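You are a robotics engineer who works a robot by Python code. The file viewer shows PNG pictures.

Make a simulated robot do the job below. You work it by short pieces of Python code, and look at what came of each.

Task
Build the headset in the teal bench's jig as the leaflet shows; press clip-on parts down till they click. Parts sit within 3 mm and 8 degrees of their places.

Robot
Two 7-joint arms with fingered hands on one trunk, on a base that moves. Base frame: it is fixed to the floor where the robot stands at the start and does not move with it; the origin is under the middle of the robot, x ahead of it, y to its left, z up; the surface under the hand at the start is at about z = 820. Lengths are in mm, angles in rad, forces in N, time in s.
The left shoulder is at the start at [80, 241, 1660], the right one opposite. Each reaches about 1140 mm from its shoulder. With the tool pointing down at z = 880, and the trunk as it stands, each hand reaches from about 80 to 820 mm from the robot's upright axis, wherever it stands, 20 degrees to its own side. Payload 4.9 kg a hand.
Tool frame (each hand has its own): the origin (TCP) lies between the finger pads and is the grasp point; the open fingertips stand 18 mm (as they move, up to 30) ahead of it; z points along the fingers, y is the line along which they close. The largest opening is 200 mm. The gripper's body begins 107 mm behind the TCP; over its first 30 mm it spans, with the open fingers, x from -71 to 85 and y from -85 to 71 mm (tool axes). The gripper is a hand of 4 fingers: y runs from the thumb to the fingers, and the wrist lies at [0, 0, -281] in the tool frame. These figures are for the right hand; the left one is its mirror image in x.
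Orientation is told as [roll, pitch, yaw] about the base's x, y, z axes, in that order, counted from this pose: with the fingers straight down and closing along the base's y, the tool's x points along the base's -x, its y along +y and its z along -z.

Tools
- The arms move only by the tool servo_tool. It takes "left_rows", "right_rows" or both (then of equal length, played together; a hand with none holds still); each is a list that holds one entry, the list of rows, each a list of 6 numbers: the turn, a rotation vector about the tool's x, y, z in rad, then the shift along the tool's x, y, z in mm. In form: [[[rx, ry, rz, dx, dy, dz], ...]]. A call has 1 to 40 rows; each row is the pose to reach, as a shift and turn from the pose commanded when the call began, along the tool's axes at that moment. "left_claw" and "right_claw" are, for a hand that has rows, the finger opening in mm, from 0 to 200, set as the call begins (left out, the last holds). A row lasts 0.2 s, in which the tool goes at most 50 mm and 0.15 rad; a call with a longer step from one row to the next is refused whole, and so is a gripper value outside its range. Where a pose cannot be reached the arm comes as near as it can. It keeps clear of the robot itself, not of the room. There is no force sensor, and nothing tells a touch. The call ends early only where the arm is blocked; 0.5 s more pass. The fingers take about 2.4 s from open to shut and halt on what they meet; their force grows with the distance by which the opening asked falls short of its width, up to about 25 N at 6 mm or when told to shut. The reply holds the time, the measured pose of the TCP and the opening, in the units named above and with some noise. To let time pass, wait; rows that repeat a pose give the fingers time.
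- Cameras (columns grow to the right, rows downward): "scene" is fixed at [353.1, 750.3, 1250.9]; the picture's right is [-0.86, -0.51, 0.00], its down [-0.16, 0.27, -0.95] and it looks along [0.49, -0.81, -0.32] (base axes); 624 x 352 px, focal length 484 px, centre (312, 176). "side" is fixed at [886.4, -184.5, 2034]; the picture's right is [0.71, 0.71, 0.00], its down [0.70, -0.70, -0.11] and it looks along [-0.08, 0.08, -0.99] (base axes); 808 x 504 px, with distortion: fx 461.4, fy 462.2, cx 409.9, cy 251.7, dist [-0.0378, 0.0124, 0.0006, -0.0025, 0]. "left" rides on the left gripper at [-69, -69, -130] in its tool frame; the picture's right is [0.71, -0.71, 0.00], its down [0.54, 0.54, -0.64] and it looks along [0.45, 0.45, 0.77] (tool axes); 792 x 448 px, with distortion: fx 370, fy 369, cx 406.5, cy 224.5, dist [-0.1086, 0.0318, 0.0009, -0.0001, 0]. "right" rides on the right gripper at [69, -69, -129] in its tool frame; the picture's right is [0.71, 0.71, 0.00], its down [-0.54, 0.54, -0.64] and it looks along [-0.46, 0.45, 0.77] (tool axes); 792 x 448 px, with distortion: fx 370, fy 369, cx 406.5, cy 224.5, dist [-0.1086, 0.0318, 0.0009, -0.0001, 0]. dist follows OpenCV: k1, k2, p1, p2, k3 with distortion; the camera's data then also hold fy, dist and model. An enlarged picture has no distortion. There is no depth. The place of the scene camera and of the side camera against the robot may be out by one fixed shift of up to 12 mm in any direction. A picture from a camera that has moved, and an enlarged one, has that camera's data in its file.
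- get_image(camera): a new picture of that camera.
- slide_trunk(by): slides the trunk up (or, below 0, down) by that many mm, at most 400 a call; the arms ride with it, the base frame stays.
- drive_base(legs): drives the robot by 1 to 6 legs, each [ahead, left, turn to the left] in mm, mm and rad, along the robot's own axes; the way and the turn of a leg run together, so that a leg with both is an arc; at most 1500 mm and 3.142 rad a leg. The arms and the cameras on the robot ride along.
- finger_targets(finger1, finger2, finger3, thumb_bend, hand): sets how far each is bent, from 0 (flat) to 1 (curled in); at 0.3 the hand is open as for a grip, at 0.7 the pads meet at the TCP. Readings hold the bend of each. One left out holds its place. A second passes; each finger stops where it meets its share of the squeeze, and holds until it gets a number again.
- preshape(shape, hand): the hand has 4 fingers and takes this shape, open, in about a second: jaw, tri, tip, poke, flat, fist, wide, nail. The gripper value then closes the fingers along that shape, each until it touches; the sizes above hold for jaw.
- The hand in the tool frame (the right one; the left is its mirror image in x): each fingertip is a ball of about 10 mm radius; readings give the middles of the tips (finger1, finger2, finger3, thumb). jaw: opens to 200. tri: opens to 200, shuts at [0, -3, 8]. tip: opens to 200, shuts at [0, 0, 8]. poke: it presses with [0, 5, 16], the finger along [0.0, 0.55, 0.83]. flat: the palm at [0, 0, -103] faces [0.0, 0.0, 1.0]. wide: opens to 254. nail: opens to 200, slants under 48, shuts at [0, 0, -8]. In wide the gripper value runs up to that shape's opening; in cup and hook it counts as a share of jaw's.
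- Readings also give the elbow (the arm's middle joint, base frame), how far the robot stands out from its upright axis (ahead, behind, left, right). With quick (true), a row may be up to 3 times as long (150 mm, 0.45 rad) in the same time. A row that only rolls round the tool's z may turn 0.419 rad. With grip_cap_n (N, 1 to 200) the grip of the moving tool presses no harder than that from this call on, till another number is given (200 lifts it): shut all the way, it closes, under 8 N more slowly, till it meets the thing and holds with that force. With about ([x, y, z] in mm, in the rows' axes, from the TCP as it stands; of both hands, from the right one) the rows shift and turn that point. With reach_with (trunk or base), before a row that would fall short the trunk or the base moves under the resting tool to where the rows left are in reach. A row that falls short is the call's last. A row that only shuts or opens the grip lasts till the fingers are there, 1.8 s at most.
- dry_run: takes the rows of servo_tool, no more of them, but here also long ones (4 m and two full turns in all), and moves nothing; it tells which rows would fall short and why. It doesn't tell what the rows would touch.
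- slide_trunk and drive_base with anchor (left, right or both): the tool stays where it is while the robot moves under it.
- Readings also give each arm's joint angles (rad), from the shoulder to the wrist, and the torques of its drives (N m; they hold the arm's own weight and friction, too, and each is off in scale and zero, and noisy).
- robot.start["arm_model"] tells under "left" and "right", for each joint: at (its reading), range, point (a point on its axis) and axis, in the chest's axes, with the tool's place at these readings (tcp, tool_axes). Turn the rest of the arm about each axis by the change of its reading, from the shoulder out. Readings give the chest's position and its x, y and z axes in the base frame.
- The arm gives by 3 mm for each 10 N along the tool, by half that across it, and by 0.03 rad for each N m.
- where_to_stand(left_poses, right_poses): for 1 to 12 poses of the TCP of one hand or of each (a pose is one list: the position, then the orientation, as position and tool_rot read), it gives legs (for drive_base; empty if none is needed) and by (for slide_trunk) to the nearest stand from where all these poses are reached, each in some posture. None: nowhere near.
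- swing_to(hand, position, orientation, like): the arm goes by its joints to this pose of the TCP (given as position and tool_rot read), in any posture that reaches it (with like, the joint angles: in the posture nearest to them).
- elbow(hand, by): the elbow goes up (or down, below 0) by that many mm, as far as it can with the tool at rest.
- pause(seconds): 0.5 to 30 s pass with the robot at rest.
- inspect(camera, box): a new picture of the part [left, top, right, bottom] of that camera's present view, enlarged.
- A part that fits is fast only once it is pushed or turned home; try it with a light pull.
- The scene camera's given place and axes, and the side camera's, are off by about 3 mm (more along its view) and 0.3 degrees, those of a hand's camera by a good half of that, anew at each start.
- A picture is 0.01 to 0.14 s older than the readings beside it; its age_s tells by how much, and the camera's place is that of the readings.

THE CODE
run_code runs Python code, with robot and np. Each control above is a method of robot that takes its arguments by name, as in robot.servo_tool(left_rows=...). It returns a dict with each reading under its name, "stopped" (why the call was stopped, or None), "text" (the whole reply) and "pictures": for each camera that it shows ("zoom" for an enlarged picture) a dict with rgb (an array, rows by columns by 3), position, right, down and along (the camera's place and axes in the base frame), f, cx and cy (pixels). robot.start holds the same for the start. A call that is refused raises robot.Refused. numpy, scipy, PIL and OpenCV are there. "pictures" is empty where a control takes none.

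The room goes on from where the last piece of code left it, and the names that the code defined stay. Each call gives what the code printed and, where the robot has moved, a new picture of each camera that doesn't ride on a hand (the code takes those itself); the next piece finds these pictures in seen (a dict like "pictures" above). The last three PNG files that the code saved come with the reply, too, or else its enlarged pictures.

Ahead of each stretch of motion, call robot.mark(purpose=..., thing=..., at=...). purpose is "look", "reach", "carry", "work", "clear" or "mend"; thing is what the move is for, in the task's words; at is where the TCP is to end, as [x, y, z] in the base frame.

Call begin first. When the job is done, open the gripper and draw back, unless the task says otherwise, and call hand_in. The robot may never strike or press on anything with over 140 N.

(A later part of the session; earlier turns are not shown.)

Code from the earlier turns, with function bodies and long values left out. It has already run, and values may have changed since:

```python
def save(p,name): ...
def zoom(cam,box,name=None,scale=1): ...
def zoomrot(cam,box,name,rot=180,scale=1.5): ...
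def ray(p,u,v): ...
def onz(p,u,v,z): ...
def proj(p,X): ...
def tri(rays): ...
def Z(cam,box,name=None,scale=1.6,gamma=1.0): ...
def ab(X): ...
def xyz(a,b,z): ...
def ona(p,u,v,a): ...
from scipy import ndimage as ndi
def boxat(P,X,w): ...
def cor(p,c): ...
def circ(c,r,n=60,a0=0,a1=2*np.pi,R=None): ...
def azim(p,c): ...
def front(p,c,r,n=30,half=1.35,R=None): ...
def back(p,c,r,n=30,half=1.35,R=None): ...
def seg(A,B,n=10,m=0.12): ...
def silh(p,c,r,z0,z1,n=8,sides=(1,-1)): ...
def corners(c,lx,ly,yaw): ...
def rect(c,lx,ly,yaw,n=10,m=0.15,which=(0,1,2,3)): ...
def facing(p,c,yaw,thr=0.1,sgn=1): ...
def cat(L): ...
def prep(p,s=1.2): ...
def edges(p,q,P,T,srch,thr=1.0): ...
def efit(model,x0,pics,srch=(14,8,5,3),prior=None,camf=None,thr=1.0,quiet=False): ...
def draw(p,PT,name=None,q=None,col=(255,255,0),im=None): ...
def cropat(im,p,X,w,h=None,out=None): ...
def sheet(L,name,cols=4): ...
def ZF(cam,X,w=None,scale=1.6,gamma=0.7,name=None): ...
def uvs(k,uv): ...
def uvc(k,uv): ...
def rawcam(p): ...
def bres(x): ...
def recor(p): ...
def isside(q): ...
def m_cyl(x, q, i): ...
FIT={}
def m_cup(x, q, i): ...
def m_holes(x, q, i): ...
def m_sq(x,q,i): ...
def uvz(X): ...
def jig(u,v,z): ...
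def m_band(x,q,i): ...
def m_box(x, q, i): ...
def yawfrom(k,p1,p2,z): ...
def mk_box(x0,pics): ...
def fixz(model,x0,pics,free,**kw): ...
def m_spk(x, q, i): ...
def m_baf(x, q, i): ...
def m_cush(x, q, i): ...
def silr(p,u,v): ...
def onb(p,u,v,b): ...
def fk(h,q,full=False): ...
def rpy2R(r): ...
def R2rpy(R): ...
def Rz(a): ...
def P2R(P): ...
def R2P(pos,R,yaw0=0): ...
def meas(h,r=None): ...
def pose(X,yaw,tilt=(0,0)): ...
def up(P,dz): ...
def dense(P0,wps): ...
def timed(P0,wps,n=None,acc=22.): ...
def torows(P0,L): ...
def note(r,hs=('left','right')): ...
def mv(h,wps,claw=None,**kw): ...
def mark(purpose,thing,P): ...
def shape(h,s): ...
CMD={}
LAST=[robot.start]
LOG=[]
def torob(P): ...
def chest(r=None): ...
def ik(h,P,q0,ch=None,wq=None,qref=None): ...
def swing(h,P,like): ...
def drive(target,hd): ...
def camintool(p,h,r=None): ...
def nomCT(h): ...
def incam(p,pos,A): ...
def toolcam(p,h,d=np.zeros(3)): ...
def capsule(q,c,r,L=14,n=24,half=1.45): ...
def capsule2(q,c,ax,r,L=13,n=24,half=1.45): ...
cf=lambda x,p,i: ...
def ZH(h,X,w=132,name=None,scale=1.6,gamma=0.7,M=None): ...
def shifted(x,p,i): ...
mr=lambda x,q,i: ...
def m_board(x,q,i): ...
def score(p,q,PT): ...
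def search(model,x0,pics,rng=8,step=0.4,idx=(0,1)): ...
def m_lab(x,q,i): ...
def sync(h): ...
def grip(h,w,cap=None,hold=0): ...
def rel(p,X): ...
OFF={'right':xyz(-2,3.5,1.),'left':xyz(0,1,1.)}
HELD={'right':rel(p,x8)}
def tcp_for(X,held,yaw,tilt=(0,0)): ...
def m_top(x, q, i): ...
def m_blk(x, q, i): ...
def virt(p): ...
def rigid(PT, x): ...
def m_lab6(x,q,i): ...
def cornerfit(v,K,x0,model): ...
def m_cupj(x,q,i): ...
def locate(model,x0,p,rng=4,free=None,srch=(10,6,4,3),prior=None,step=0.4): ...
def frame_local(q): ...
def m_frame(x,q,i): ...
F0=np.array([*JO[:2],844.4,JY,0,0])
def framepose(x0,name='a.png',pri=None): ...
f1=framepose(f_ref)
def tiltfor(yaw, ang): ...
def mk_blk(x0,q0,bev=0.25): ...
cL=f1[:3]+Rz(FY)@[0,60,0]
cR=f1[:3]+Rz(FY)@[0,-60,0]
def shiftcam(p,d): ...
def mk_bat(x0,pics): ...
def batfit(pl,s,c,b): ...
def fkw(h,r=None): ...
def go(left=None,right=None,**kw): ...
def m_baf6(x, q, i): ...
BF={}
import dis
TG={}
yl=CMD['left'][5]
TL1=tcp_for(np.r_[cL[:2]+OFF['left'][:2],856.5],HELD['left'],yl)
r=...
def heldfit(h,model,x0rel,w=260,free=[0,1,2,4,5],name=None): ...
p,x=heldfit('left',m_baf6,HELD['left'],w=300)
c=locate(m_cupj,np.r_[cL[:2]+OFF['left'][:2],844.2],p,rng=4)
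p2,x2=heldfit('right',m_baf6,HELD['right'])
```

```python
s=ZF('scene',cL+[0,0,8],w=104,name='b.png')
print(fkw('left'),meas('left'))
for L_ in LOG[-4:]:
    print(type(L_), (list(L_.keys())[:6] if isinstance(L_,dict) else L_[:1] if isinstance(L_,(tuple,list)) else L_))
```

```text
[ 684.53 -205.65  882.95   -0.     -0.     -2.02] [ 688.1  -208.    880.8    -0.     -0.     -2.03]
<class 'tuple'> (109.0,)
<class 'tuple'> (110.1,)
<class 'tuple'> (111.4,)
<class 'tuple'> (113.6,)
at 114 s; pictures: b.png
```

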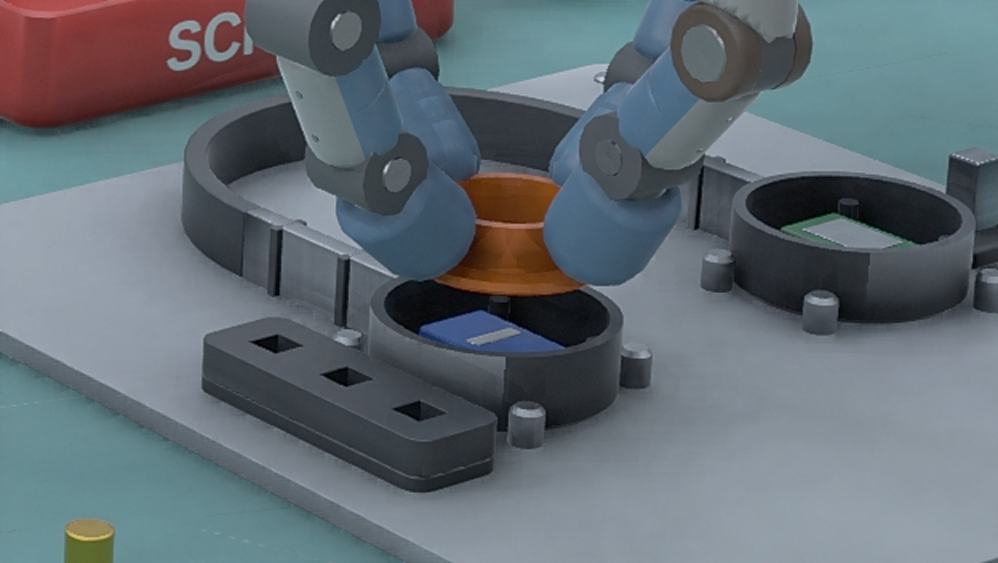

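```python
def dump(fn):
    out=[]
    def rec(c):
        out.append('--'+c.co_name+str(c.co_varnames[:c.co_argcount]))
        line=[]
        for ins in dis.get_instructions(c):
            if ins.opname in('LOAD_FAST','LOAD_GLOBAL','LOAD_DEREF','LOAD_ATTR','LOAD_METHOD','LOAD_CONST','LOAD_NAME','LOAD_FAST_LOAD_FAST'): line.append(str(ins.argrepr).replace('NULL + ','').replace('NULL|self + ','.')[:30])
            elif ins.opname.startswith('STORE'): line.append('->'+str(ins.argrepr)+';')
            elif ins.opname.startswith('CALL'): line.append('()')
            elif ins.opname in('BINARY_OP','COMPARE_OP'): line.append(ins.argrepr)
            elif ins.opname=='BINARY_SUBSCR': line.append('[]')
            elif ins.opname.startswith('POP_JUMP'): line.append('?')
            elif ins.opname.startswith('RETURN'): line.append('RET')
        out.append(' '.join(line))
        for k in c.co_consts:
            if hasattr(k,'co_code'): rec(k)
    rec(fn.__code__); print('\n'.join(out))
for fn in (efit,edges,prep,shiftcam,batfit,m_baf6,rigid,front,silh,rect,ZH,m_spk,m_cyl,m_cush,go): dump(fn)
```

```text
--efit('model', 'x0', 'pics', 'srch', 'prior', 'camf', 'thr', 'quiet')
np array + NULL|self x0 float () ->x, camf; ? <code object <lambda> at 0x7f0 ->cf; srch ->s; ->D; enumerate + NULL pics () ->i, p; cf x, p i () ->q; D append + NULL|self edges + NULL p, q model x, q i () s thr () () () D cf model pics prior <code object res at 0x56154b00 ->res; sum + NULL <code object <genexpr> at 0x7f D () () ->n; max + NULL 0.7 s 5 / () ->fs; fs n res <code object rr at 0x7f04f3529 ->rr; least_squares + NULL rr, x 'jac' None ('x_scale', 'diff_step') () ->sol, sol; x ->x; res x () None n ->r; quiet ? print + NULL '  fit n=%d med=%.2f px inl=%. n np median + NULL|self abs + NULL r ()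 () abs + NULL r () 1.5 < mean + NULL|self () % () x RET
--<lambda>('x', 'p', 'i')
p RET
--res('x',)
->r; enumerate + NULL pics () ->i, p; cf x, p i () ->q; D i [] ->E, nr; ->ok, r; append + NULL|self proj + NULL q model x, q i () 0 [] () E - nr * sum + NULL|self 1 () ok [] () prior ? r append + NULL|self np atleast_1d + NULL|self prior x () () () np concatenate + NULL|self r () RET
--<genexpr>('.0',)
RET .0 ->d, d; 2 [] sum + NULL|self () RET ()
--rr('x',)
res x () ->r; np sign + NULL|self r None n () fs * np sqrt + NULL|self np log1p + NULL|self r None n fs / 2 ** () () * r None n ->; r RET
--edges('p', 'q', 'P', 'T', 'srch', 'thr')
prep + NULL p () ->F; proj + NULL q, P () ->uv; proj + NULL q, P T 0.05 * + () uv - ->t, t; np linalg norm + NULL|self t 1 ('axis',) () None None None [] 1e-12 + /= ->t; np c_ t None None 1 [] t None None 0 [] [] ->nr; np arange + NULL|self srch 1 - srch 1.01 + 0.5 () ->s; 0 ->prof; (-3, -1.5, 0, 1.5, 3) ->k; uv None None None None None [] nr None None None None None [] s None None None None [] * + t None None None None None [] k * + 0.5 - ->xy; prof np stack + NULL|self range + NULL 3 () ->i; ndi map_coordinates + NULL|self F None None None None i [] xy (Ellipsis, 1) [] xy (Ellipsis, 0) [] 1 'nearest' ('order', 'mode') () ->i; -1 () 5 / + ->prof; np linalg norm + NULL|self prof None None 2 None [] prof None None None -2 [] - 2 ('axis',) () ->g, s; 1 -1 ->s; np zeros_like + NULL|self g bool () ->pk; g None None 1 -1 [] g None None None -2 [] >= g None None 1 -1 [] g None None 2 None [] >= & pk None None 1 -1 ->; np where + NULL|self pk np sqrt + NULL|self g () np exp + NULL|self -0.5 s 0.8 srch * / 2 ** * () * 0 () ->sc; np clip + NULL|self sc argmax + NULL|self 1 () 1 len + NULL s () 2 - () ->i; np arange + NULL|self len + NULL i () () ->ar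; g ar i 1 - [] g ar i [] g ar i 1 + [] ->c; ->b; ->a; s, i [] 0.5 np clip + NULL|self 0.5 a c - * a 2 b * - c + 1e-09 - / -1 1 () * + ->off; F shape None 2 ->H; ->W; sc max + NULL|self 1 () 0 > b thr > & uv None None 0 [] 3 > & uv None None 0 [] W 3 - < & uv None None 1 [] 3 > & uv None None 1 [] H 3 - < & ->ok; uv, nr off None None None [] * + ->E; '_mask' p ? ok p '_mask' [] np clip + NULL|self E None None 1 [] astype + NULL|self int () 0 H 1 - () np clip + NULL|self E None None 0 [] astype + NULL|self int () 0 W 1 - () [] &= ->ok; E nr ok RET ->i;
--prep('p', 's')
'_f' p ? np stack + NULL|self range + NULL 3 () ->i; ndi gaussian_filter + NULL|self p 'rgb' [] None None None None i [] astype + NULL|self np float32 () s () ->i; -1 () p '_f' ->; p '_f' [] RET ->i;
--shiftcam('p', 'd')
prep + NULL p () dict + NULL p () ->q, p; 'position' [] d + q 'position' ->; q RET
--batfit('pl', 's', 'c', 'b')
locate + NULL m_cupj cL s 2 (0, 1) (6, 4, 3) ('free', 'srch') () ->cs; shiftcam + NULL s, c cs - () ->s2; len + NULL b () 9 bool(==) ? np r_ b None 9 4 16 0.1 [] b copy + NULL|self () ->x0; mk_bat + NULL x0, pl s2 () ->mm; fixz + NULL mm, x0 pl, s2 (0, 1, 2, 3, 4, 5, 9, 10) (8, 6, 4, 3) ('srch',) () ->x; print + NULL 'part-cup' ab + NULL x None 3 c - () np degrees + NULL|self x 3 6 FY 0 0 - () x 9 None 'rel' rel + NULL pl, x () () sheet + NULL enumerate + NULL pl 700 s2 400 () ->i; ->p, w; cropat + NULL draw + NULL p cat + NULL m_cupj + NULL c, p 0 () mm x, p i () () () p, c (0, 0, 10) + w, w 0.8 * 700 () ->w; ->p; ->i; 'a.png' 2 () x RET ->w; ->p; ->i;
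--m_baf6('x', 'q', 'i')
azim + NULL q, x None 3 () ->a; rigid + NULL cat + NULL circ + NULL (0, 0, 13.45) 18.47 50 () circ + NULL (0, 0, 13.45) 15.49 50 () circ + NULL (0, 0, 2.5) 25.2 50 a 1.9 - a 1.9 + () () x None 3 0 x 4 [] x 5 [] () RET
--rigid('PT', 'x')
Rot from_rotvec + NULL|self x 4 [] x 5 [] 0 () as_matrix + NULL|self () Rz + NULL x 3 [] () @ ->R, PT; 0 [] R T @ np array + NULL|self x None 3 () + PT 1 [] R T @ RET
--front('p', 'c', 'r', 'n', 'half', 'R')
azim + NULL p, c () ->a; circ + NULL c, r n, a half - a, half + R () RET
--silh('p', 'c', 'r', 'z0', 'z1', 'n', 'sides')
np array + NULL|self p 'position' [] () None 2 np array + NULL|self c () None 2 - ->d; np arctan2 + NULL|self d 1 [] d 0 [] () ->a; np arccos + NULL|self r np linalg norm + NULL|self d () / () ->h; cat + NULL sides ->s; seg + NULL c 0 [] r np cos + NULL|self a, s h * + () * + c 1 [] r np sin + NULL|self a, s h * + () * + z0 c 0 [] r np cos + NULL|self a, s h * + () * + c 1 [] r np sin + NULL|self a, s h * + () * + z1 n () ->s; () RET ->s;
--rect('c', 'lx', 'ly', 'yaw', 'n', 'm', 'which')
corners + NULL c, lx ly, yaw () ->K; cat + NULL which ->i; seg + NULL K, i [] K, i 1 + 4 % [] n, m () ->i; () RET ->i;
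--ZH('h', 'X', 'w', 'name', 'scale', 'gamma', 'M')
M ? meas + NULL h () M ->M; P2R + NULL M () ->R, M; None 3 R CT h [] 0 [] @ + ->pos, R; CT h [] 1 [] @ ->A; incam + NULL R0 pos, A () ->base; Z + NULL h boxat + NULL base, X w () name, scale gamma () ->p; ('position', 'right', 'down',  ->k, k; p, k [] ->k; p 'given' ->; M, p 'M' ->; h, p 'h' ->; incam + NULL p, pos A () RET ->k;
--m_spk('x', 'q', 'i')
isside + NULL q () ? circ + NULL x 0 [] x 1 [] x 2 [] x 4 [] + x 3 [] 40 () circ + NULL x 0 [] x 1 [] x 2 [] x 4 [] + 13 40 () front + NULL q, x 0 [] x 1 [] x 2 [] x 4 [] + x 3 [] 30 2 () silh + NULL q, x None 3 x 3 [] x 2 [] x 2 [] x 4 [] + () front + NULL q, x None 3 x 3 [] 20 1 () ->L; cat + NULL L () RET
--m_cyl('x', 'q', 'i')
x <code object <lambda> at 0x7f0 ->c; circ + NULL c x 2 [] () x 5 [] 40 () front + NULL q, c x 6 [] () x 4 [] 24 () ->L; isside + NULL q () ? L front + NULL q, c x 3 [] () x 4 [] 20 1.1 () silh + NULL q, c 0 () x 4 [] x 3 [] x 6 [] () += ->L; L back + NULL q, c x 6 [] () x 4 [] 24 () += ->L; cat + NULL L () RET
--<lambda>('z',)
x 0 [] x 1 [] z RET
--m_cush('x', 'q', 'i')
isside + NULL q () ? cat + NULL back + NULL q, x 0 [] x 1 [] x 2 [] x 4 [] + x 3 [] 30 1.5 () front + NULL q, x 0 [] x 1 [] x 2 [] 3 + x 3 [] 30 1.5 () () RET cat + NULL silh + NULL q, x None 3 x 3 [] x 2 [] 5 + x 2 [] 18 + () () RET
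--go('left', 'right')
CMD ->h, h; CMD h [] copy + NULL|self () ->B; ->h; _go + NULL left, right kw () ->r; kw get + NULL|self 'dry' () ? 'left' left 'right' right ->h, w; w ? CMD h [] B, h [] - ->d; TRUE h [] d += ->; fkw + NULL h () ->F; TL append + NULL|self h, r 't' [] d, F TRUE h [] - meas + NULL h () TRUE h [] - np array + NULL|self r, h '_joint angles' + [] () () print + NULL '   fk-true' ab + NULL F TRUE h [] - None 3 () ' read-true' ab + NULL meas + NULL h () TRUE h [] - None 3 () () r RET ->h;
at 114 s; pictures: none, as the robot has not moved
```

```python
def fmask(p,dil=5):
    f=ndi.gaussian_filter(p['rgb'].astype(np.float32),(1.5,1.5,0))
    m=(f[...,2]-f[...,1]>0.085*f[...,1]+3)&(f[...,2]-f[...,0]>0.22*f[...,2])&(f[...,1]>0.62*f[...,2])
    m=ndi.binary_opening(m,iterations=2)
    p['_mask']=~ndi.binary_dilation(m,iterations=dil)
    return p
def jfit(mA,a0,mC,C,ph,s,d0,freeA=(0,1,2,4,5),wv=(620,420),name='a.png',tprior=0.03,zprior=None,cscene=None):
    """a0: 6-vector of held part in scene frame; C: target (scene frame); d0: shift of hand cam"""
    cs=locate(cscene or mC,C,s,2,free=(0,1),srch=(6,4,3))
    s2=shiftcam(s,np.array(C[:3])-cs[:3]); fa=list(freeA)
    def un(x):
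        a=np.array(a0,float); a[fa]=x[:len(fa)]; return a
    def mod(x,q,i):
        return cat([mA(un(x),q,i),mC(C,q,i)]) if i==0 else mA(un(x),q,i)
    cf=lambda x,p,i: shiftcam(p,x[-3:]) if i==0 else p
    def pri(x):
        a=un(x); r=[(a[4]-a0[4])/tprior,(a[5]-a0[5])/tprior]
        if zprior is not None: r.append((x[-1]-zprior[0])/zprior[1])
        return np.array(r)
    x=efit(mod,np.r_[np.array(a0)[fa],d0],[ph,s2],srch=(8,6,4,3),prior=pri,camf=cf)
    a=un(x); q=shiftcam(ph,x[-3:])
    print('part-target abz',ab(a[:3]-C[:3]),'tilt/yaw deg',np.degrees(a[3:6]),'camshift',x[-3:],'rel',rel(ph,a[:3]-x[-3:]))
    L=[cropat(draw(pp,cat([mA(a,pp,i),mC(C,pp,i)])[0]),pp,np.array(C[:3])+[0,0,6],w,w*0.8,700) for i,(pp,w) in enumerate(zip((q,s2),wv))]
    sheet(L,name,2)
    return a,x[-3:]
dump(cropat); dump(draw)
fmask(p); fmask(s,3)
d0=cL-c[:3]
a,d=jfit(m_baf6,np.r_[x[:3]+d0,0,0,0],m_cupj,cL,p,s,d0)
```

```text
--cropat('im', 'p', 'X', 'w', 'h', 'out')
proj + NULL p, X () 0 [] ->u, v; h ? w ->h; cv2 getRectSubPix + NULL|self im int + NULL w () int + NULL h () float + NULL u () float + NULL v () () ->c; out ? cv2 resize + NULL|self c int + NULL out () int + NULL out, h * w / () cv2 INTER_CUBIC ('interpolation',) () ->c; c RET
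--draw('p', 'PT', 'name', 'q', 'col', 'im')
im ? p 'rgb' [] copy + NULL|self () im ->im; proj + NULL q ? p isinstance + NULL PT tuple () ? PT 0 [] PT () ->u, v; abs + NULL u () 10000.0 bool(<) ? abs + NULL v () 10000.0 bool(<) ? cv2 circle + NULL|self im int + NULL round + NULL u 0.5 - 16 * () () int + NULL round + NULL v 0.5 - 16 * () () 20 col -1 cv2 LINE_AA 4 () name ? Image fromarray + NULL|self im () save + NULL|self name () im RET
  fit n=66 med=0.63 px inl=0.85
  fit n=199 med=0.38 px inl=0.93
part-target abz [-1.   -0.86 13.99] tilt/yaw deg [ 0.   -0.16  0.34] camshift [ 0.14 -4.44  0.45] rel [ 0.05  0.2  23.19]
at 114 s; pictures: a.png
```

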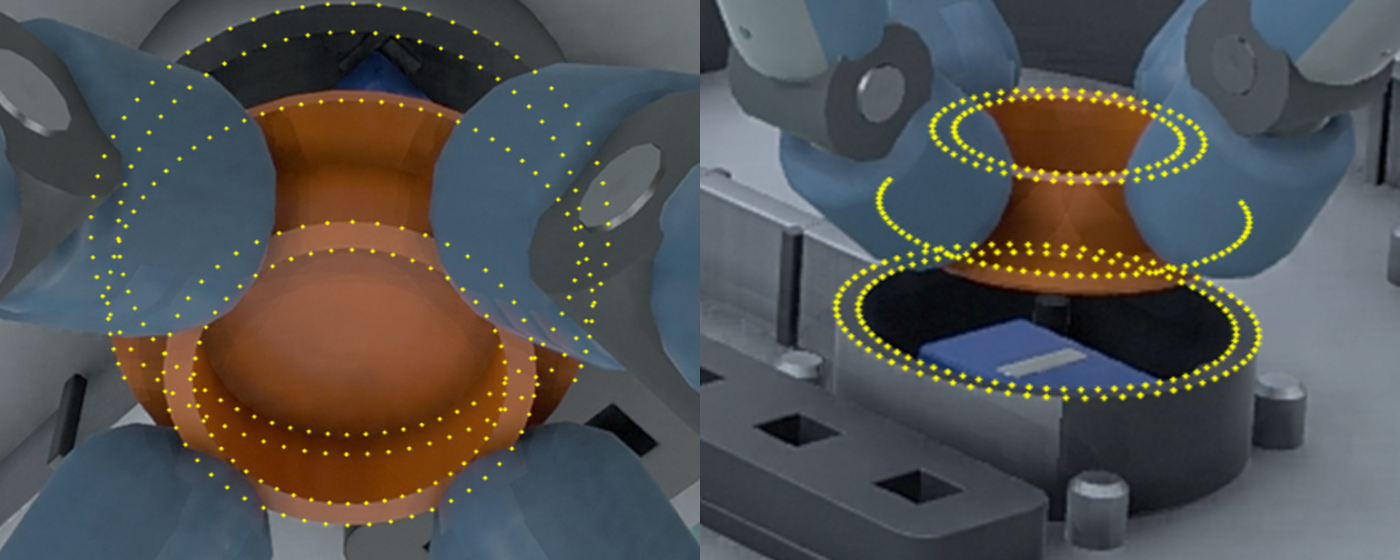

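```python
def shiftcmd(h,d,yaw=0,tilt=(0,0)):
    P=CMD[h].copy(); P[:3]+=d; P[5]+=yaw; P[3:5]+=tilt; return P
def bafcheck(h,C,a,d,w=300):
    P=meas(h); Xw=P[:3]+P2R(P)@HELD[h]
    p=fmask(ZH(h,Xw+[0,0,5],w=w)); s=fmask(ZF('scene',C+[0,0,8],w=104),3)
    x=locate(m_baf6,np.r_[Xw,0,0,0],p,rng=2,free=[0,1,2,4,5])
    c=locate(m_cupj,C-d,p,rng=3,free=[0,1])
    d0=C-c[:3]
    return jfit(m_baf6,np.r_[x[:3]+d0,0,x[4],x[5]],m_cupj,C,p,s,d0)
r=mv('left',[(shiftcmd('left',cL+[0,0,2.0]-a[:3]),8,0)])
a,d=bafcheck('left',cL,a,d)
```

```text
t114.4 left abz [710.65 120.   869.  ] yaw -116.1 err [-0.92 -0.87  1.69] [-3. -1.  0.] w 31.6 q [-0.4  -0.14 -0.14  1.67 -0.02 -1.52  0.7 ] chest z 1660.4
   fk-true [-1.93 -0.49  3.65]  read-true [2.07 0.08 0.52]
  fit n=79 med=0.61 px inl=0.97
  fit n=51 med=1.14 px inl=0.59
  fit n=52 med=0.27 px inl=0.81
  fit n=180 med=0.83 px inl=0.80
part-target abz [-2.04 -1.19  2.48] tilt/yaw deg [ 0.   -0.2   0.56] camshift [-2.73 -4.41  0.5 ] rel [-0.08  0.05 22.95]
at 114 s; pictures: scene, side, a.png
```

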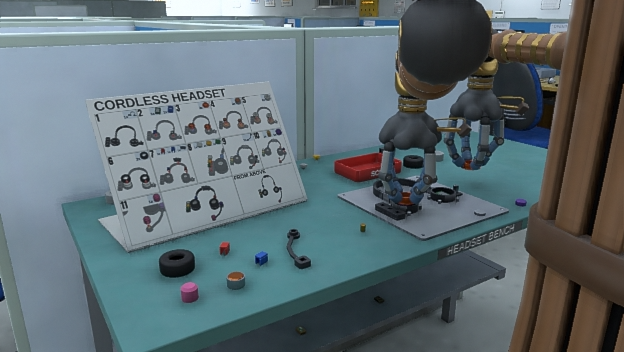

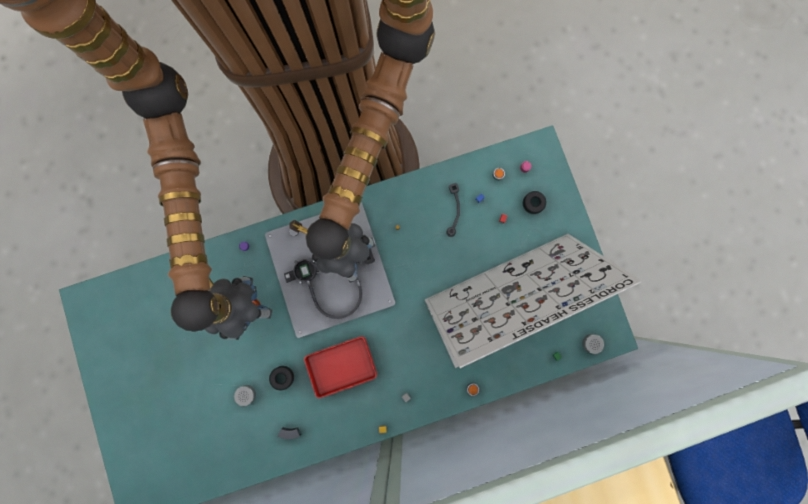

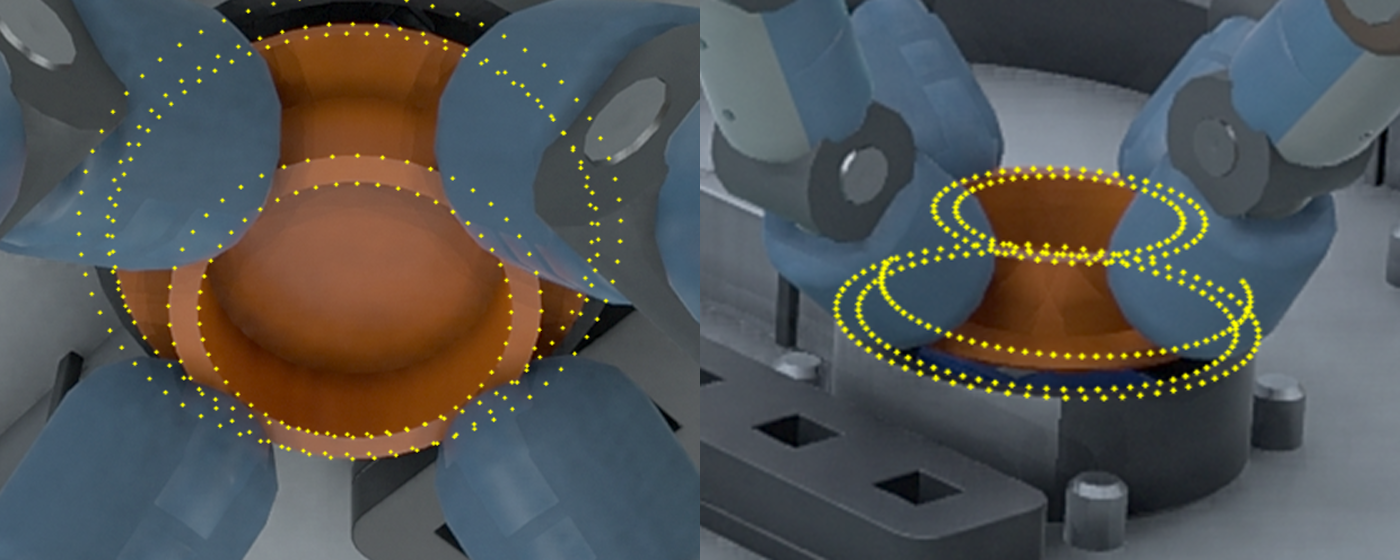

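```python
h='left'; P=meas(h); Xw=P[:3]+P2R(P)@HELD[h]
p=fmask(ZH(h,Xw+[0,0,0],w=300,gamma=0.55,name='a.png'))
s=fmask(ZF('scene',cL+[0,0,8],w=104,name='b.png',gamma=0.6),3)
dump(m_frame); dump(frame_local); dump(framepose); print(f1,F0 if not hasattr(F0,'__len__') else type(F0))
```

```text
--m_frame('x', 'q', 'i')
rigid + NULL frame_local + NULL q () x () RET
--frame_local('q',)
(1, -1) ->s; (28.92, 25.88) ->r; circ + NULL 0 s 60 * 0 r 50 () ->L; ->s; ->r; L (62.5, 57.5) ->r; circ + NULL (85, 0, 0) r 50 -1.45 1.45 () ->r; += ->L; L (-1, 0, 1) ->k; rect + NULL 24 k * 106 -6 9.05 9.05 0 6 () ->k; += ->L; cat + NULL L () RET ->r; ->s; ->r; ->k;
--framepose('x0', 'name', 'pri')
ZF + NULL 'side' jig + NULL 35 25 840 () 0.6 ('gamma',) () ZF + NULL 'scene' jig + NULL -5 10 838 () 2.2 0.6 ('scale', 'gamma') () ->ps; efit + NULL m_frame x0, ps (14, 10, 7, 5, 3) pri ('srch', 'prior') () ->x; print + NULL 'frame' ab + NULL x None 3 () np degrees + NULL|self x 3 None () 'shift uvz' uvz + NULL x None 3 () uvz + NULL f_ref None 3 () - np degrees + NULL|self x 3 None f_ref 3 None - () () sheet + NULL ps ->p; draw + NULL p m_frame + NULL x, p 0 () () ->p; name 1 () x RET ->p;
[ 663.72 -266.26  844.07   -0.45    0.01    0.01] <class 'numpy.ndarray'>
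at 114 s; pictures: a.png, b.png
```

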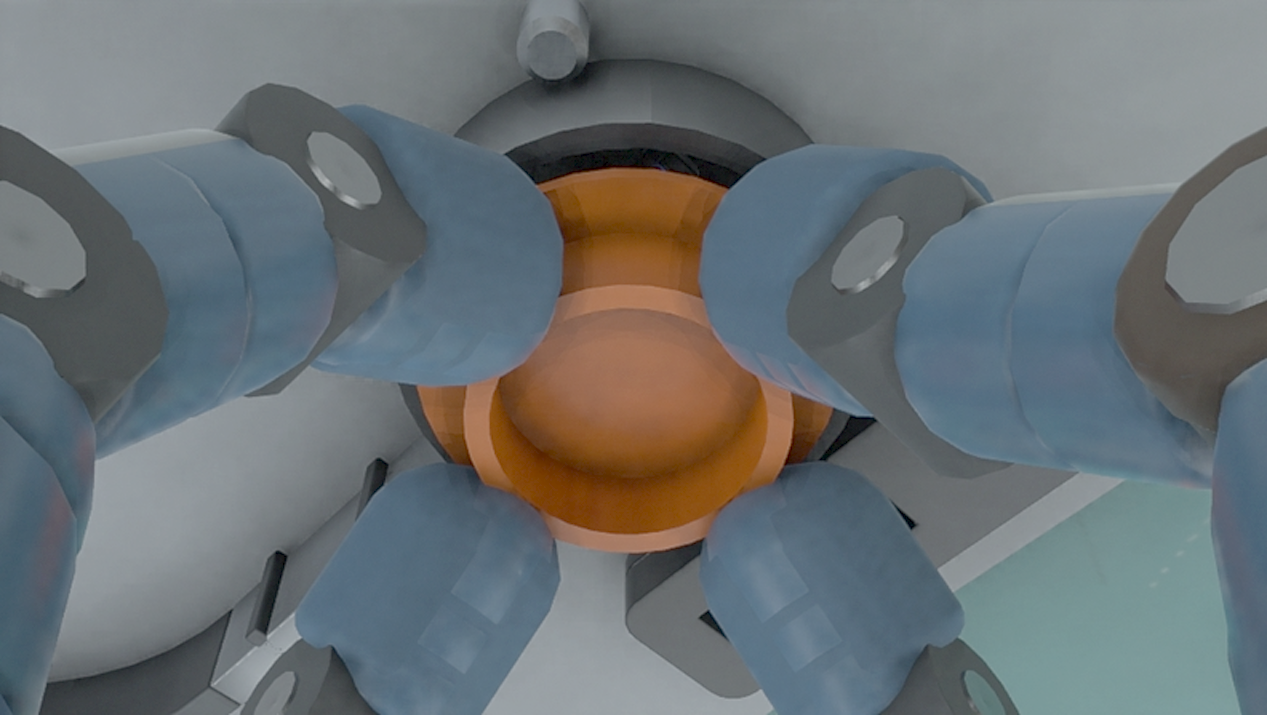

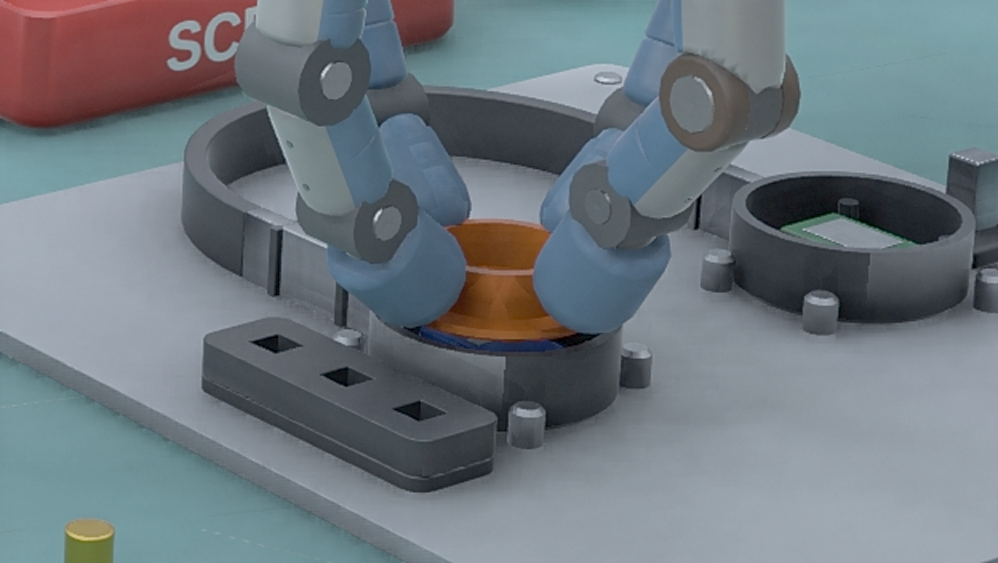

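```python
def cmask(p,kind):
    f=ndi.gaussian_filter(p['rgb'].astype(np.float32),(1.2,1.2,0)); R_,G_,B_=f[...,0],f[...,1],f[...,2]
    if kind=='orange': return (R_>1.25*G_)&(R_>1.5*B_)&(R_>50)
def withmask(p,m,dil=4):
    prep(p); q=dict(p); q['_mask']=p.get('_mask',True)&~ndi.binary_dilation(m,iterations=dil); return q
def jfit(mA,a0,mC,C,ph,s,d0,occ=None,freeA=(0,1,2,4,5),wv=(760,420),name='a.png',tprior=0.03,zprior=None,cscene=None,srch=(10,7,5,3),Cs=None):
    """a0: 6-vector of held part in scene frame; C: target (scene frame); d0: shift of hand cam"""
    sC=withmask(s,occ(s),2) if occ else s
    Cs=C if Cs is None else Cs
    cs=fixz(cscene or mC,np.array(Cs),[sC],(0,1),srch=(6,4,3))
    sh=np.array(Cs[:3])-cs[:3]; print('scene shift',ab(sh))
    s2=shiftcam(s,sh); fa=list(freeA)
    phC=withmask(ph,occ(ph)) if occ else ph
    def un(x):
        a=np.array(a0,float); a[fa]=x[:len(fa)]; return a
    def mod(x,q,i):
        return mC(C,q,i) if i==2 else mA(un(x),q,i)
    cf=lambda x,p,i: shiftcam(p,x[-3:]) if i!=1 else p
    def pri(x):
        a=un(x); r=[(a[4]-a0[4])/tprior,(a[5]-a0[5])/tprior]
        if zprior is not None: r.append((x[-1]-zprior[0])/zprior[1])
        return np.array(r)
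    x=efit(mod,np.r_[np.array(a0)[fa],d0],[ph,s2,phC],srch=srch,prior=pri,camf=cf)
    a=un(x); q=shiftcam(ph,x[-3:])
    print('part-target abz',ab(a[:3]-C[:3]),'yaw/tilt deg',np.degrees(a[3:6]),'camshift',x[-3:],'rel',rel(ph,a[:3]-x[-3:]))
    L=[cropat(draw(pp,mC(C,pp,i),col=(0,255,0),im=draw(pp,mA(a,pp,i))),pp,np.array(C[:3])+[0,0,4],w,w*0.8,700) for i,(pp,w) in enumerate(zip((q,s2),wv))]
    sheet(L,name,2)
    return a,x[-3:]
def m_cupw(x,q,i):
    return cat([m_cupj(x,q,i),front(q,(x[0],x[1],x[2]-18.1),28.92,20,0.7)])
orange=lambda p: cmask(p,'orange')
d0=np.array([0.14,-4.44,0.45])
a,d=jfit(m_baf6,np.r_[Xw+d0,0,0,0],m_cupw,cL,p,s,d0,occ=orange,cscene=m_cupj)
```

```text
fit n=30 med=0.10 px inl=0.97
scene shift [-0.14  0.82  0.  ]
  fit n=194 med=0.43 px inl=0.93
part-target abz [ 0.4  -0.07  2.16] yaw/tilt deg [ 0.   -0.08  0.31] camshift [-0.37 -4.58  0.61] rel [ 0.14  0.3  23.37]
at 114 s; pictures: a.png
```

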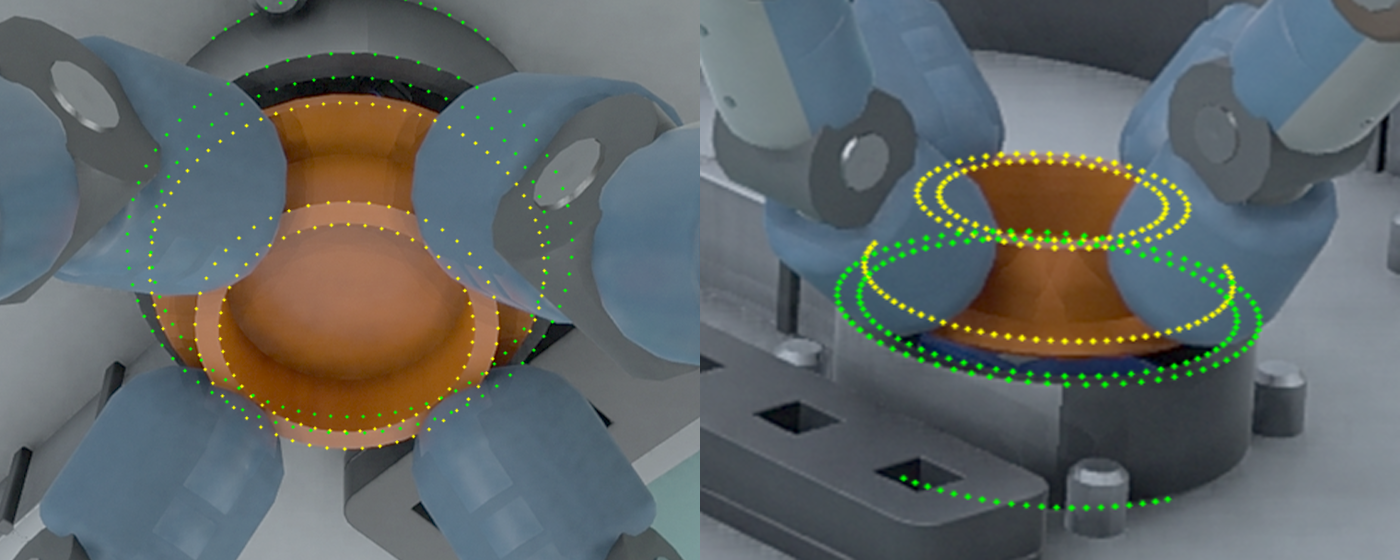

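```python
T1=shiftcmd('left',xyz(-0.4,0.05,-4.5))
mark('carry','orange baffle into the left cup',T1)
tq_before=np.array(LAST[0]['left_joint torques']) if 'left_joint torques' in LAST[0] else None
print([k for k in LAST[0].keys()])
r=mv('left',[(T1,4,0)])
def bafcheck(h,C,d0,w=300):
    P=meas(h); Xw=P[:3]+P2R(P)@HELD[h]
    p=fmask(ZH(h,Xw,w=w,gamma=0.55)); s=fmask(ZF('scene',C+[0,0,8],w=104,gamma=0.6),3)
    return jfit(m_baf6,np.r_[Xw+d0,0,0,0],m_cupw,C,p,s,d0,occ=orange,cscene=m_cupj)
a,d=bafcheck('left',cL,d)
```

```text
['stopped', 'text', 't', 'left_position', 'left_tool_rot', 'left_width', 'left_shape', 'left_bend', 'left_fingertips', 'left_joint angles', 'left_joint torques', 'left_elbow', 'right_position', 'right_tool_rot', 'right_width', 'right_shape', 'right_bend', 'right_fingertips', 'right_joint angles', 'right_joint torques', 'right_elbow', "left joints allow a turn about the tool's z of", 'trunk travel left (down, up)', 'robot x, y, heading', 'stands out', 'chest position', 'chest axes', 'pictures']
t115.2 left abz [709.17 120.72 864.4 ] yaw -116.1 err [-1.58  0.21  1.59] [-3. -1.  0.] w 31.6 q [-0.4  -0.14 -0.14  1.65 -0.02 -1.51  0.7 ] chest z 1660.4
   fk-true [-2.3  -0.05  2.44]  read-true [1.   0.75 0.42]
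  fit n=7 med=0.36 px inl=1.00
scene shift [1.47 1.78 0.  ]
  fit n=183 med=0.62 px inl=0.89
part-target abz [-0.5   0.58 -3.37] yaw/tilt deg [ 0.   -0.23  0.18] camshift [ 0.1  -4.88 -0.31] rel [ 0.13  0.32 23.38]
at 115 s; pictures: scene, side, a.png
```

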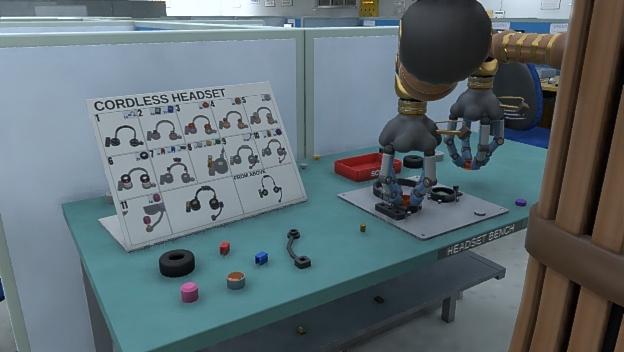

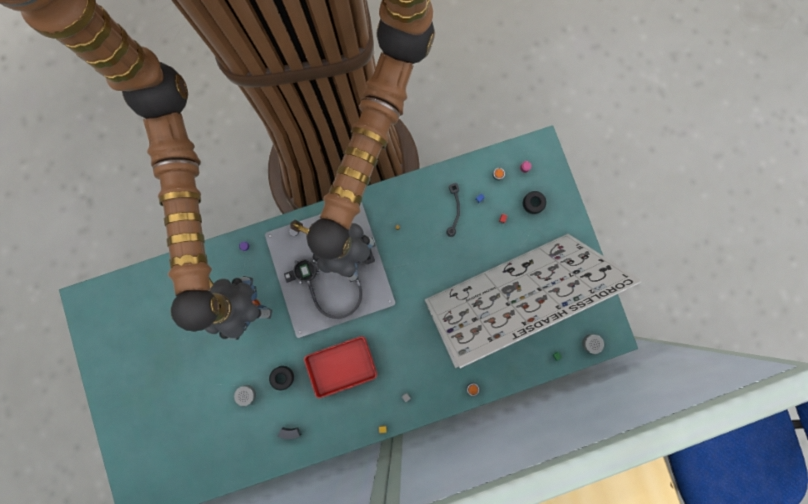

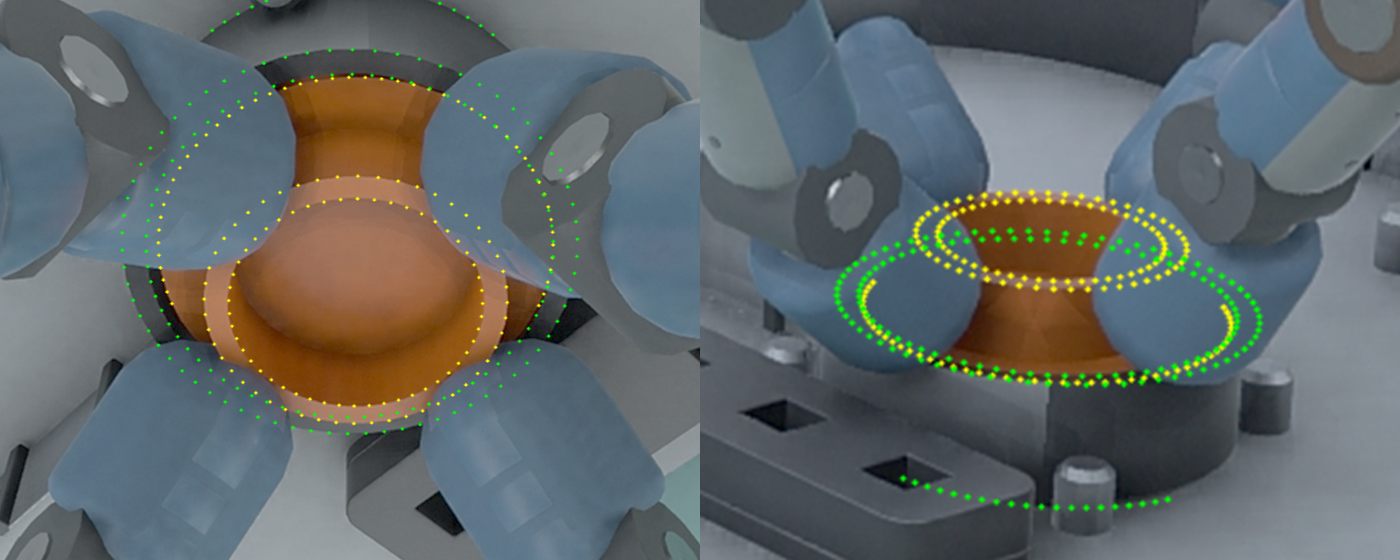

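```python
mark('clear','orange baffle',CMD['left'])
r=grip('left',44)
def bafseat(h,C,d0,w=300):
    P=meas(h); X=np.r_[C[:2],838.3]
    p=fmask(ZH(h,X-d0+[0,0,5],w=w,gamma=0.55)); s=fmask(ZF('scene',C+[0,0,8],w=104,gamma=0.6),3)
    def m_col(x,q,i): return rigid(cat([circ((0,0,13.45),18.47,50),circ((0,0,13.45),15.49,50)]),np.r_[x[:3],0,x[4],x[5]])
    return jfit(m_col,np.r_[X,0,0,0],m_cupw,C,p,s,d0,occ=orange,cscene=m_cupb,srch=(14,10,7,5,3))
def m_cupb(x,q,i):
    # cup as the scene camera sees it: rim, outer silhouettes, foot
    return cat([m_cupj(x,q,i),silh(q,x[:3],28.92,x[2]-10,x[2]-1,8),front(q,(x[0],x[1],x[2]-18.1),28.92,20,1.3)])
a,d=bafseat('left',cL,d)
```

```text
t116.6 left abz [709.44 120.63 864.4 ] yaw -116.1 err [-1.38  0.01  1.59] [-3. -1.  0.] w 44.0 q [-0.4  -0.14 -0.14  1.65 -0.02 -1.51  0.7 ] chest z 1660.4
   fk-true [-2.27  0.1   2.4 ]  read-true [1.26 0.66 0.42]
[[-31.3, 0.3, 7.6], [-0.1, 32.8, 7.4], [31.6, -0.4, 8.7], [-0.1, -32.2, 8.0]]
  fit n=29 med=0.63 px inl=0.86
scene shift [-0.41  0.1   0.  ]
  fit n=253 med=0.48 px inl=0.92
part-target abz [-0.63  0.51 -5.46] yaw/tilt deg [ 0.    0.18 -0.45] camshift [ 0.09 -4.92 -0.37] rel [ 0.2  -0.1  25.41]
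at 117 s; pictures: scene, side, a.png
```

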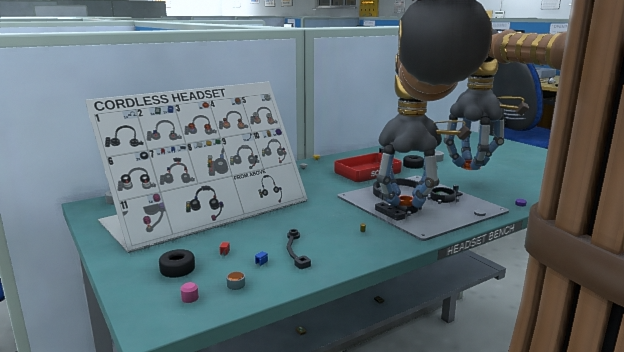

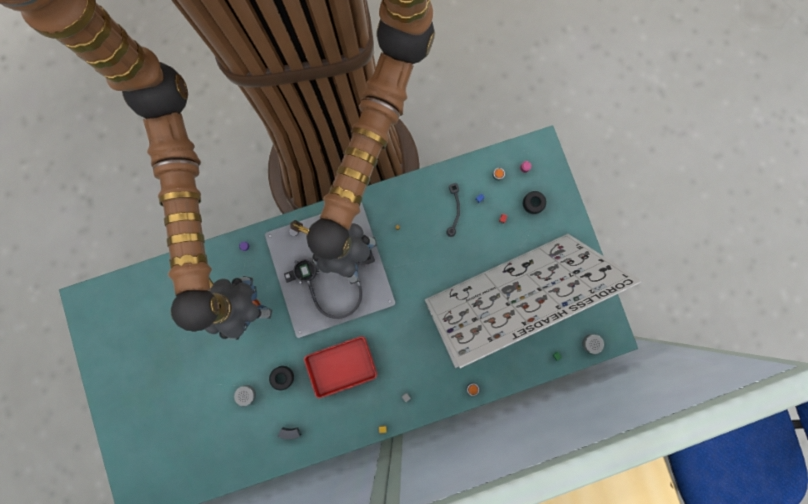

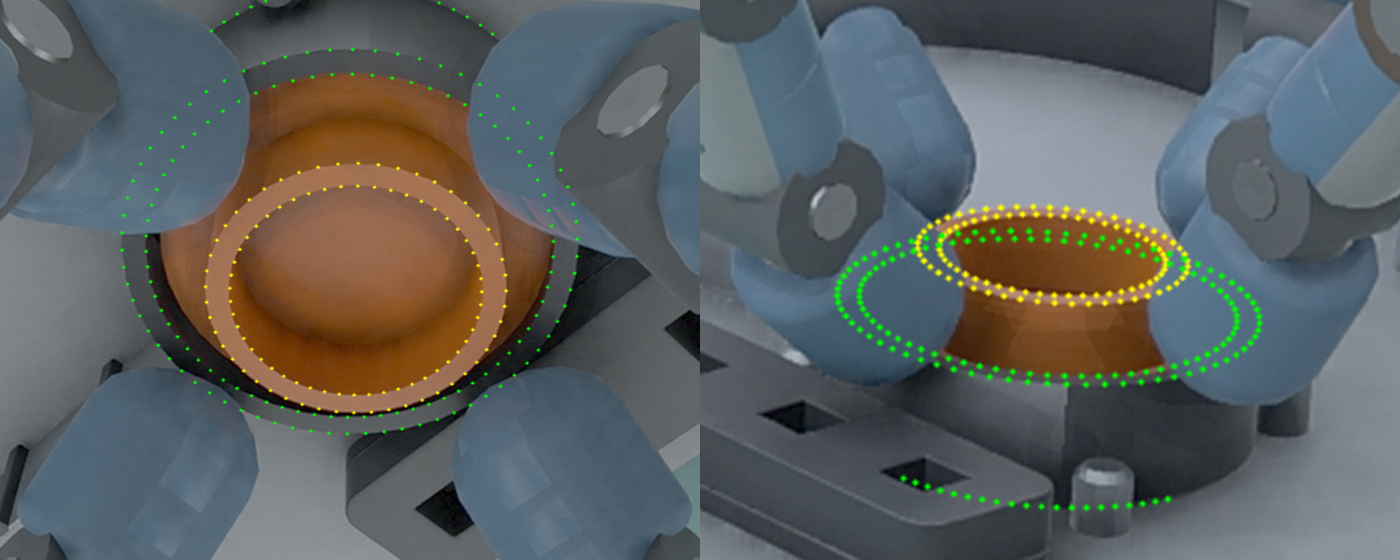

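```python
def tq(h): return np.array(LAST[0][h+'_joint torques'])
def jacF(h):
    """force at TCP from torque change"""
    q=np.array(LAST[0][h+'_joint angles']); J=[]
    r0=LAST[0]
    def f(qq):
        rr=dict(r0); rr[h+'_joint angles']=list(qq); return fkw(h,rr)[:3]
    p0=f(q)
    for j in range(7):
        qq=q.copy(); qq[j]+=1e-4; J.append((f(qq)-p0)/1e-4/1000)
    return np.array(J)
def force(h,t0):
    J=jacF(h); dt=tq(h)-t0
    return -dt[3]/J[3,2]*-1, np.linalg.lstsq(J[:4],dt[:4],rcond=None)[0]
B0=CMD['left'].copy()
mark('work','press the baffle home',up(B0,1))
r=mv('left',[(up(B0,12),10,0)])
r=grip('left',0,cap=200)
t0=tq('left'); z0=fkw('left')[2]
r=mv('left',[(up(B0,12-3.5-7.5),5,0)])
print('dz fk',fkw('left')[2]-z0,'force',force('left',t0),tq('left')-t0, r['left_fingertips'])
a,d=bafseat('left',cL,d)
```

```text
t117.5 left abz [710.25 121.03 875.7 ] yaw -116.1 err [-0.48  0.01  0.89] [-3. -1.  0.] w 43.8 q [-0.4  -0.15 -0.14  1.69 -0.02 -1.54  0.7 ] chest z 1660.4
   fk-true [-2.6  -0.61  2.47]  read-true [ 2.07  1.06 -0.28]
t119.4 left abz [710.34 121.07 875.6 ] yaw -116.1 err [-0.38  0.01  0.79] [-3. -1.  0.] w 0.0 q [-0.4  -0.15 -0.14  1.69 -0.02 -1.54  0.7 ] chest z 1660.4
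   fk-true [-2.6  -0.61  2.43]  read-true [ 2.16  1.1  -0.38]
[[-13.5, 0.0, 10.3], [0.2, 11.5, 9.7], [11.4, 0.2, 10.1], [0.3, -10.9, 10.2]]
t120.2 left abz [709.89 120.4  869.5 ] yaw -116.1 err [-1.08 -0.39  5.69] [-3. -2.  0.] w 0.0 q [-0.4  -0.14 -0.14  1.66 -0.02 -1.52  0.7 ] chest z 1660.5
   fk-true [-1.93  0.73  5.93]  read-true [1.71 0.43 4.52]
dz fk -7.498059748377614 force (np.float64(-13.14804757648236), array([  0.05,  -4.13, -16.27])) [-0.3  -3.49 -0.92 -5.42  0.48  0.8  -0.06] [[-10.3, -0.1, 9.1], [0.1, 9.0, 8.6], [10.4, 1.2, 8.6], [-0.6, -7.6, 7.9]]
  fit n=95 med=0.50 px inl=0.93
scene shift [0.08 0.54 0.  ]
  fit n=62 med=0.56 px inl=0.94
part-target abz [ 0.65 -1.74 -5.75] yaw/tilt deg [ 0.   -1.28 -0.78] camshift [-0.85 -5.62  0.12] rel [-0.77  1.22 31.3 ]
at 120 s; pictures: scene, side, a.png
```

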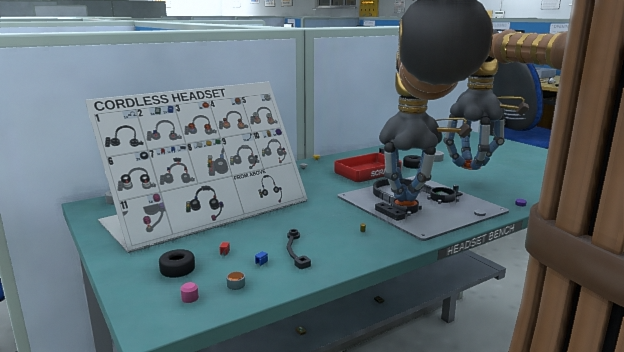

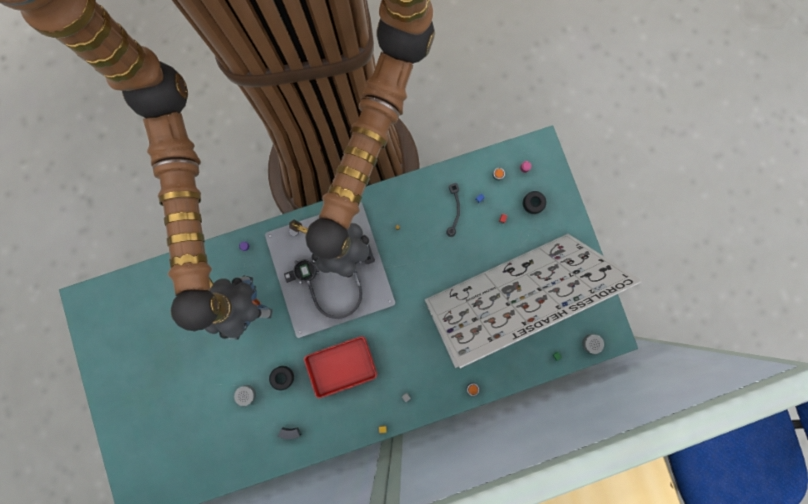

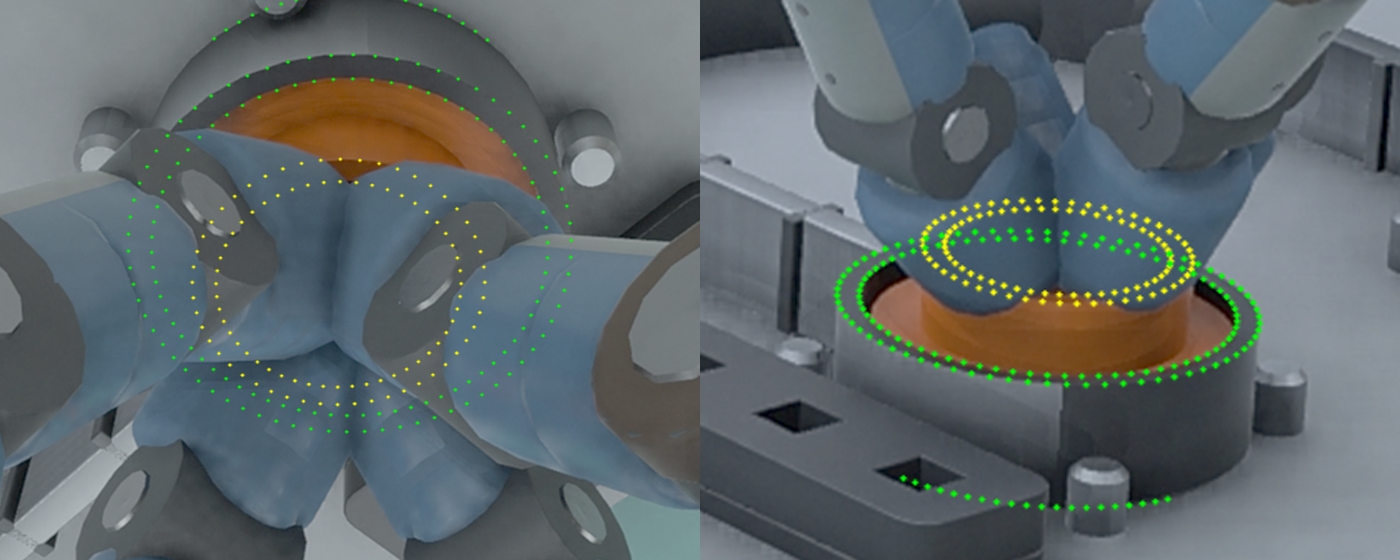

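```python
r=mv('left',[(up(CMD['left'],-4),4,0)])
print('dz fk',fkw('left')[2]-z0,'force',force('left',t0),tq('left')-t0, r['left_fingertips'])
S1=np.r_[FIT['spk1'][:2]+OFF['left'][:2],820]
HL=pose(S1+[0,0,26+24],yl)
HELD['right']=np.array([1.39,-0.05,23.36]); yr=CMD['right'][5]
HR=tcp_for(np.r_[cR[:2]+OFF['right'][:2],853],HELD['right'],yr)
LW=[(up(CMD['left'],42),25,20),(up(HL,25),47,20),(HL,18,0)]
RW=[(up(HR,12),30,10),(HR,10,0)]
go(left=LW,right=RW,dry=True)
s=ZF('scene',cL+[0,0,8],w=104,gamma=0.6,name='b.png')
```

```text
t120.9 left abz [710.24 120.14 869.3 ] yaw -116.1 err [-0.88 -0.79  9.49] [-6.  2.  0.] w 0.0 q [-0.4  -0.14 -0.14  1.66 -0.02 -1.51  0.7 ] chest z 1661.3
   fk-true [-0.49 -1.02 11.39]  read-true [2.07 0.16 8.32]
dz fk -6.039551860649908 force (np.float64(-19.545976862281908), array([  0.86,  -3.39, -22.38])) [-0.23 -6.07 -0.11 -8.09  0.2   0.93 -0.02] [[-9.6, 0.7, 8.3], [0.1, 9.0, 8.6], [10.4, 1.2, 8.6], [-0.5, -8.0, 7.9]]
13 rows; every row is in reach
left fingertips at the last pose, as now bent (base frame): [[810.0, 218.0, 862.0], [822.0, 223.0, 861.0], [820.0, 236.0, 861.0], [807.0, 231.0, 862.0]]
right fingertips at the last pose, as now bent (base frame): [[623.0, -296.0, 867.0], [659.0, -303.0, 866.0], [652.0, -339.0, 865.0], [617.0, -331.0, 865.0]]
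at 121 s; pictures: scene, side, b.png
```

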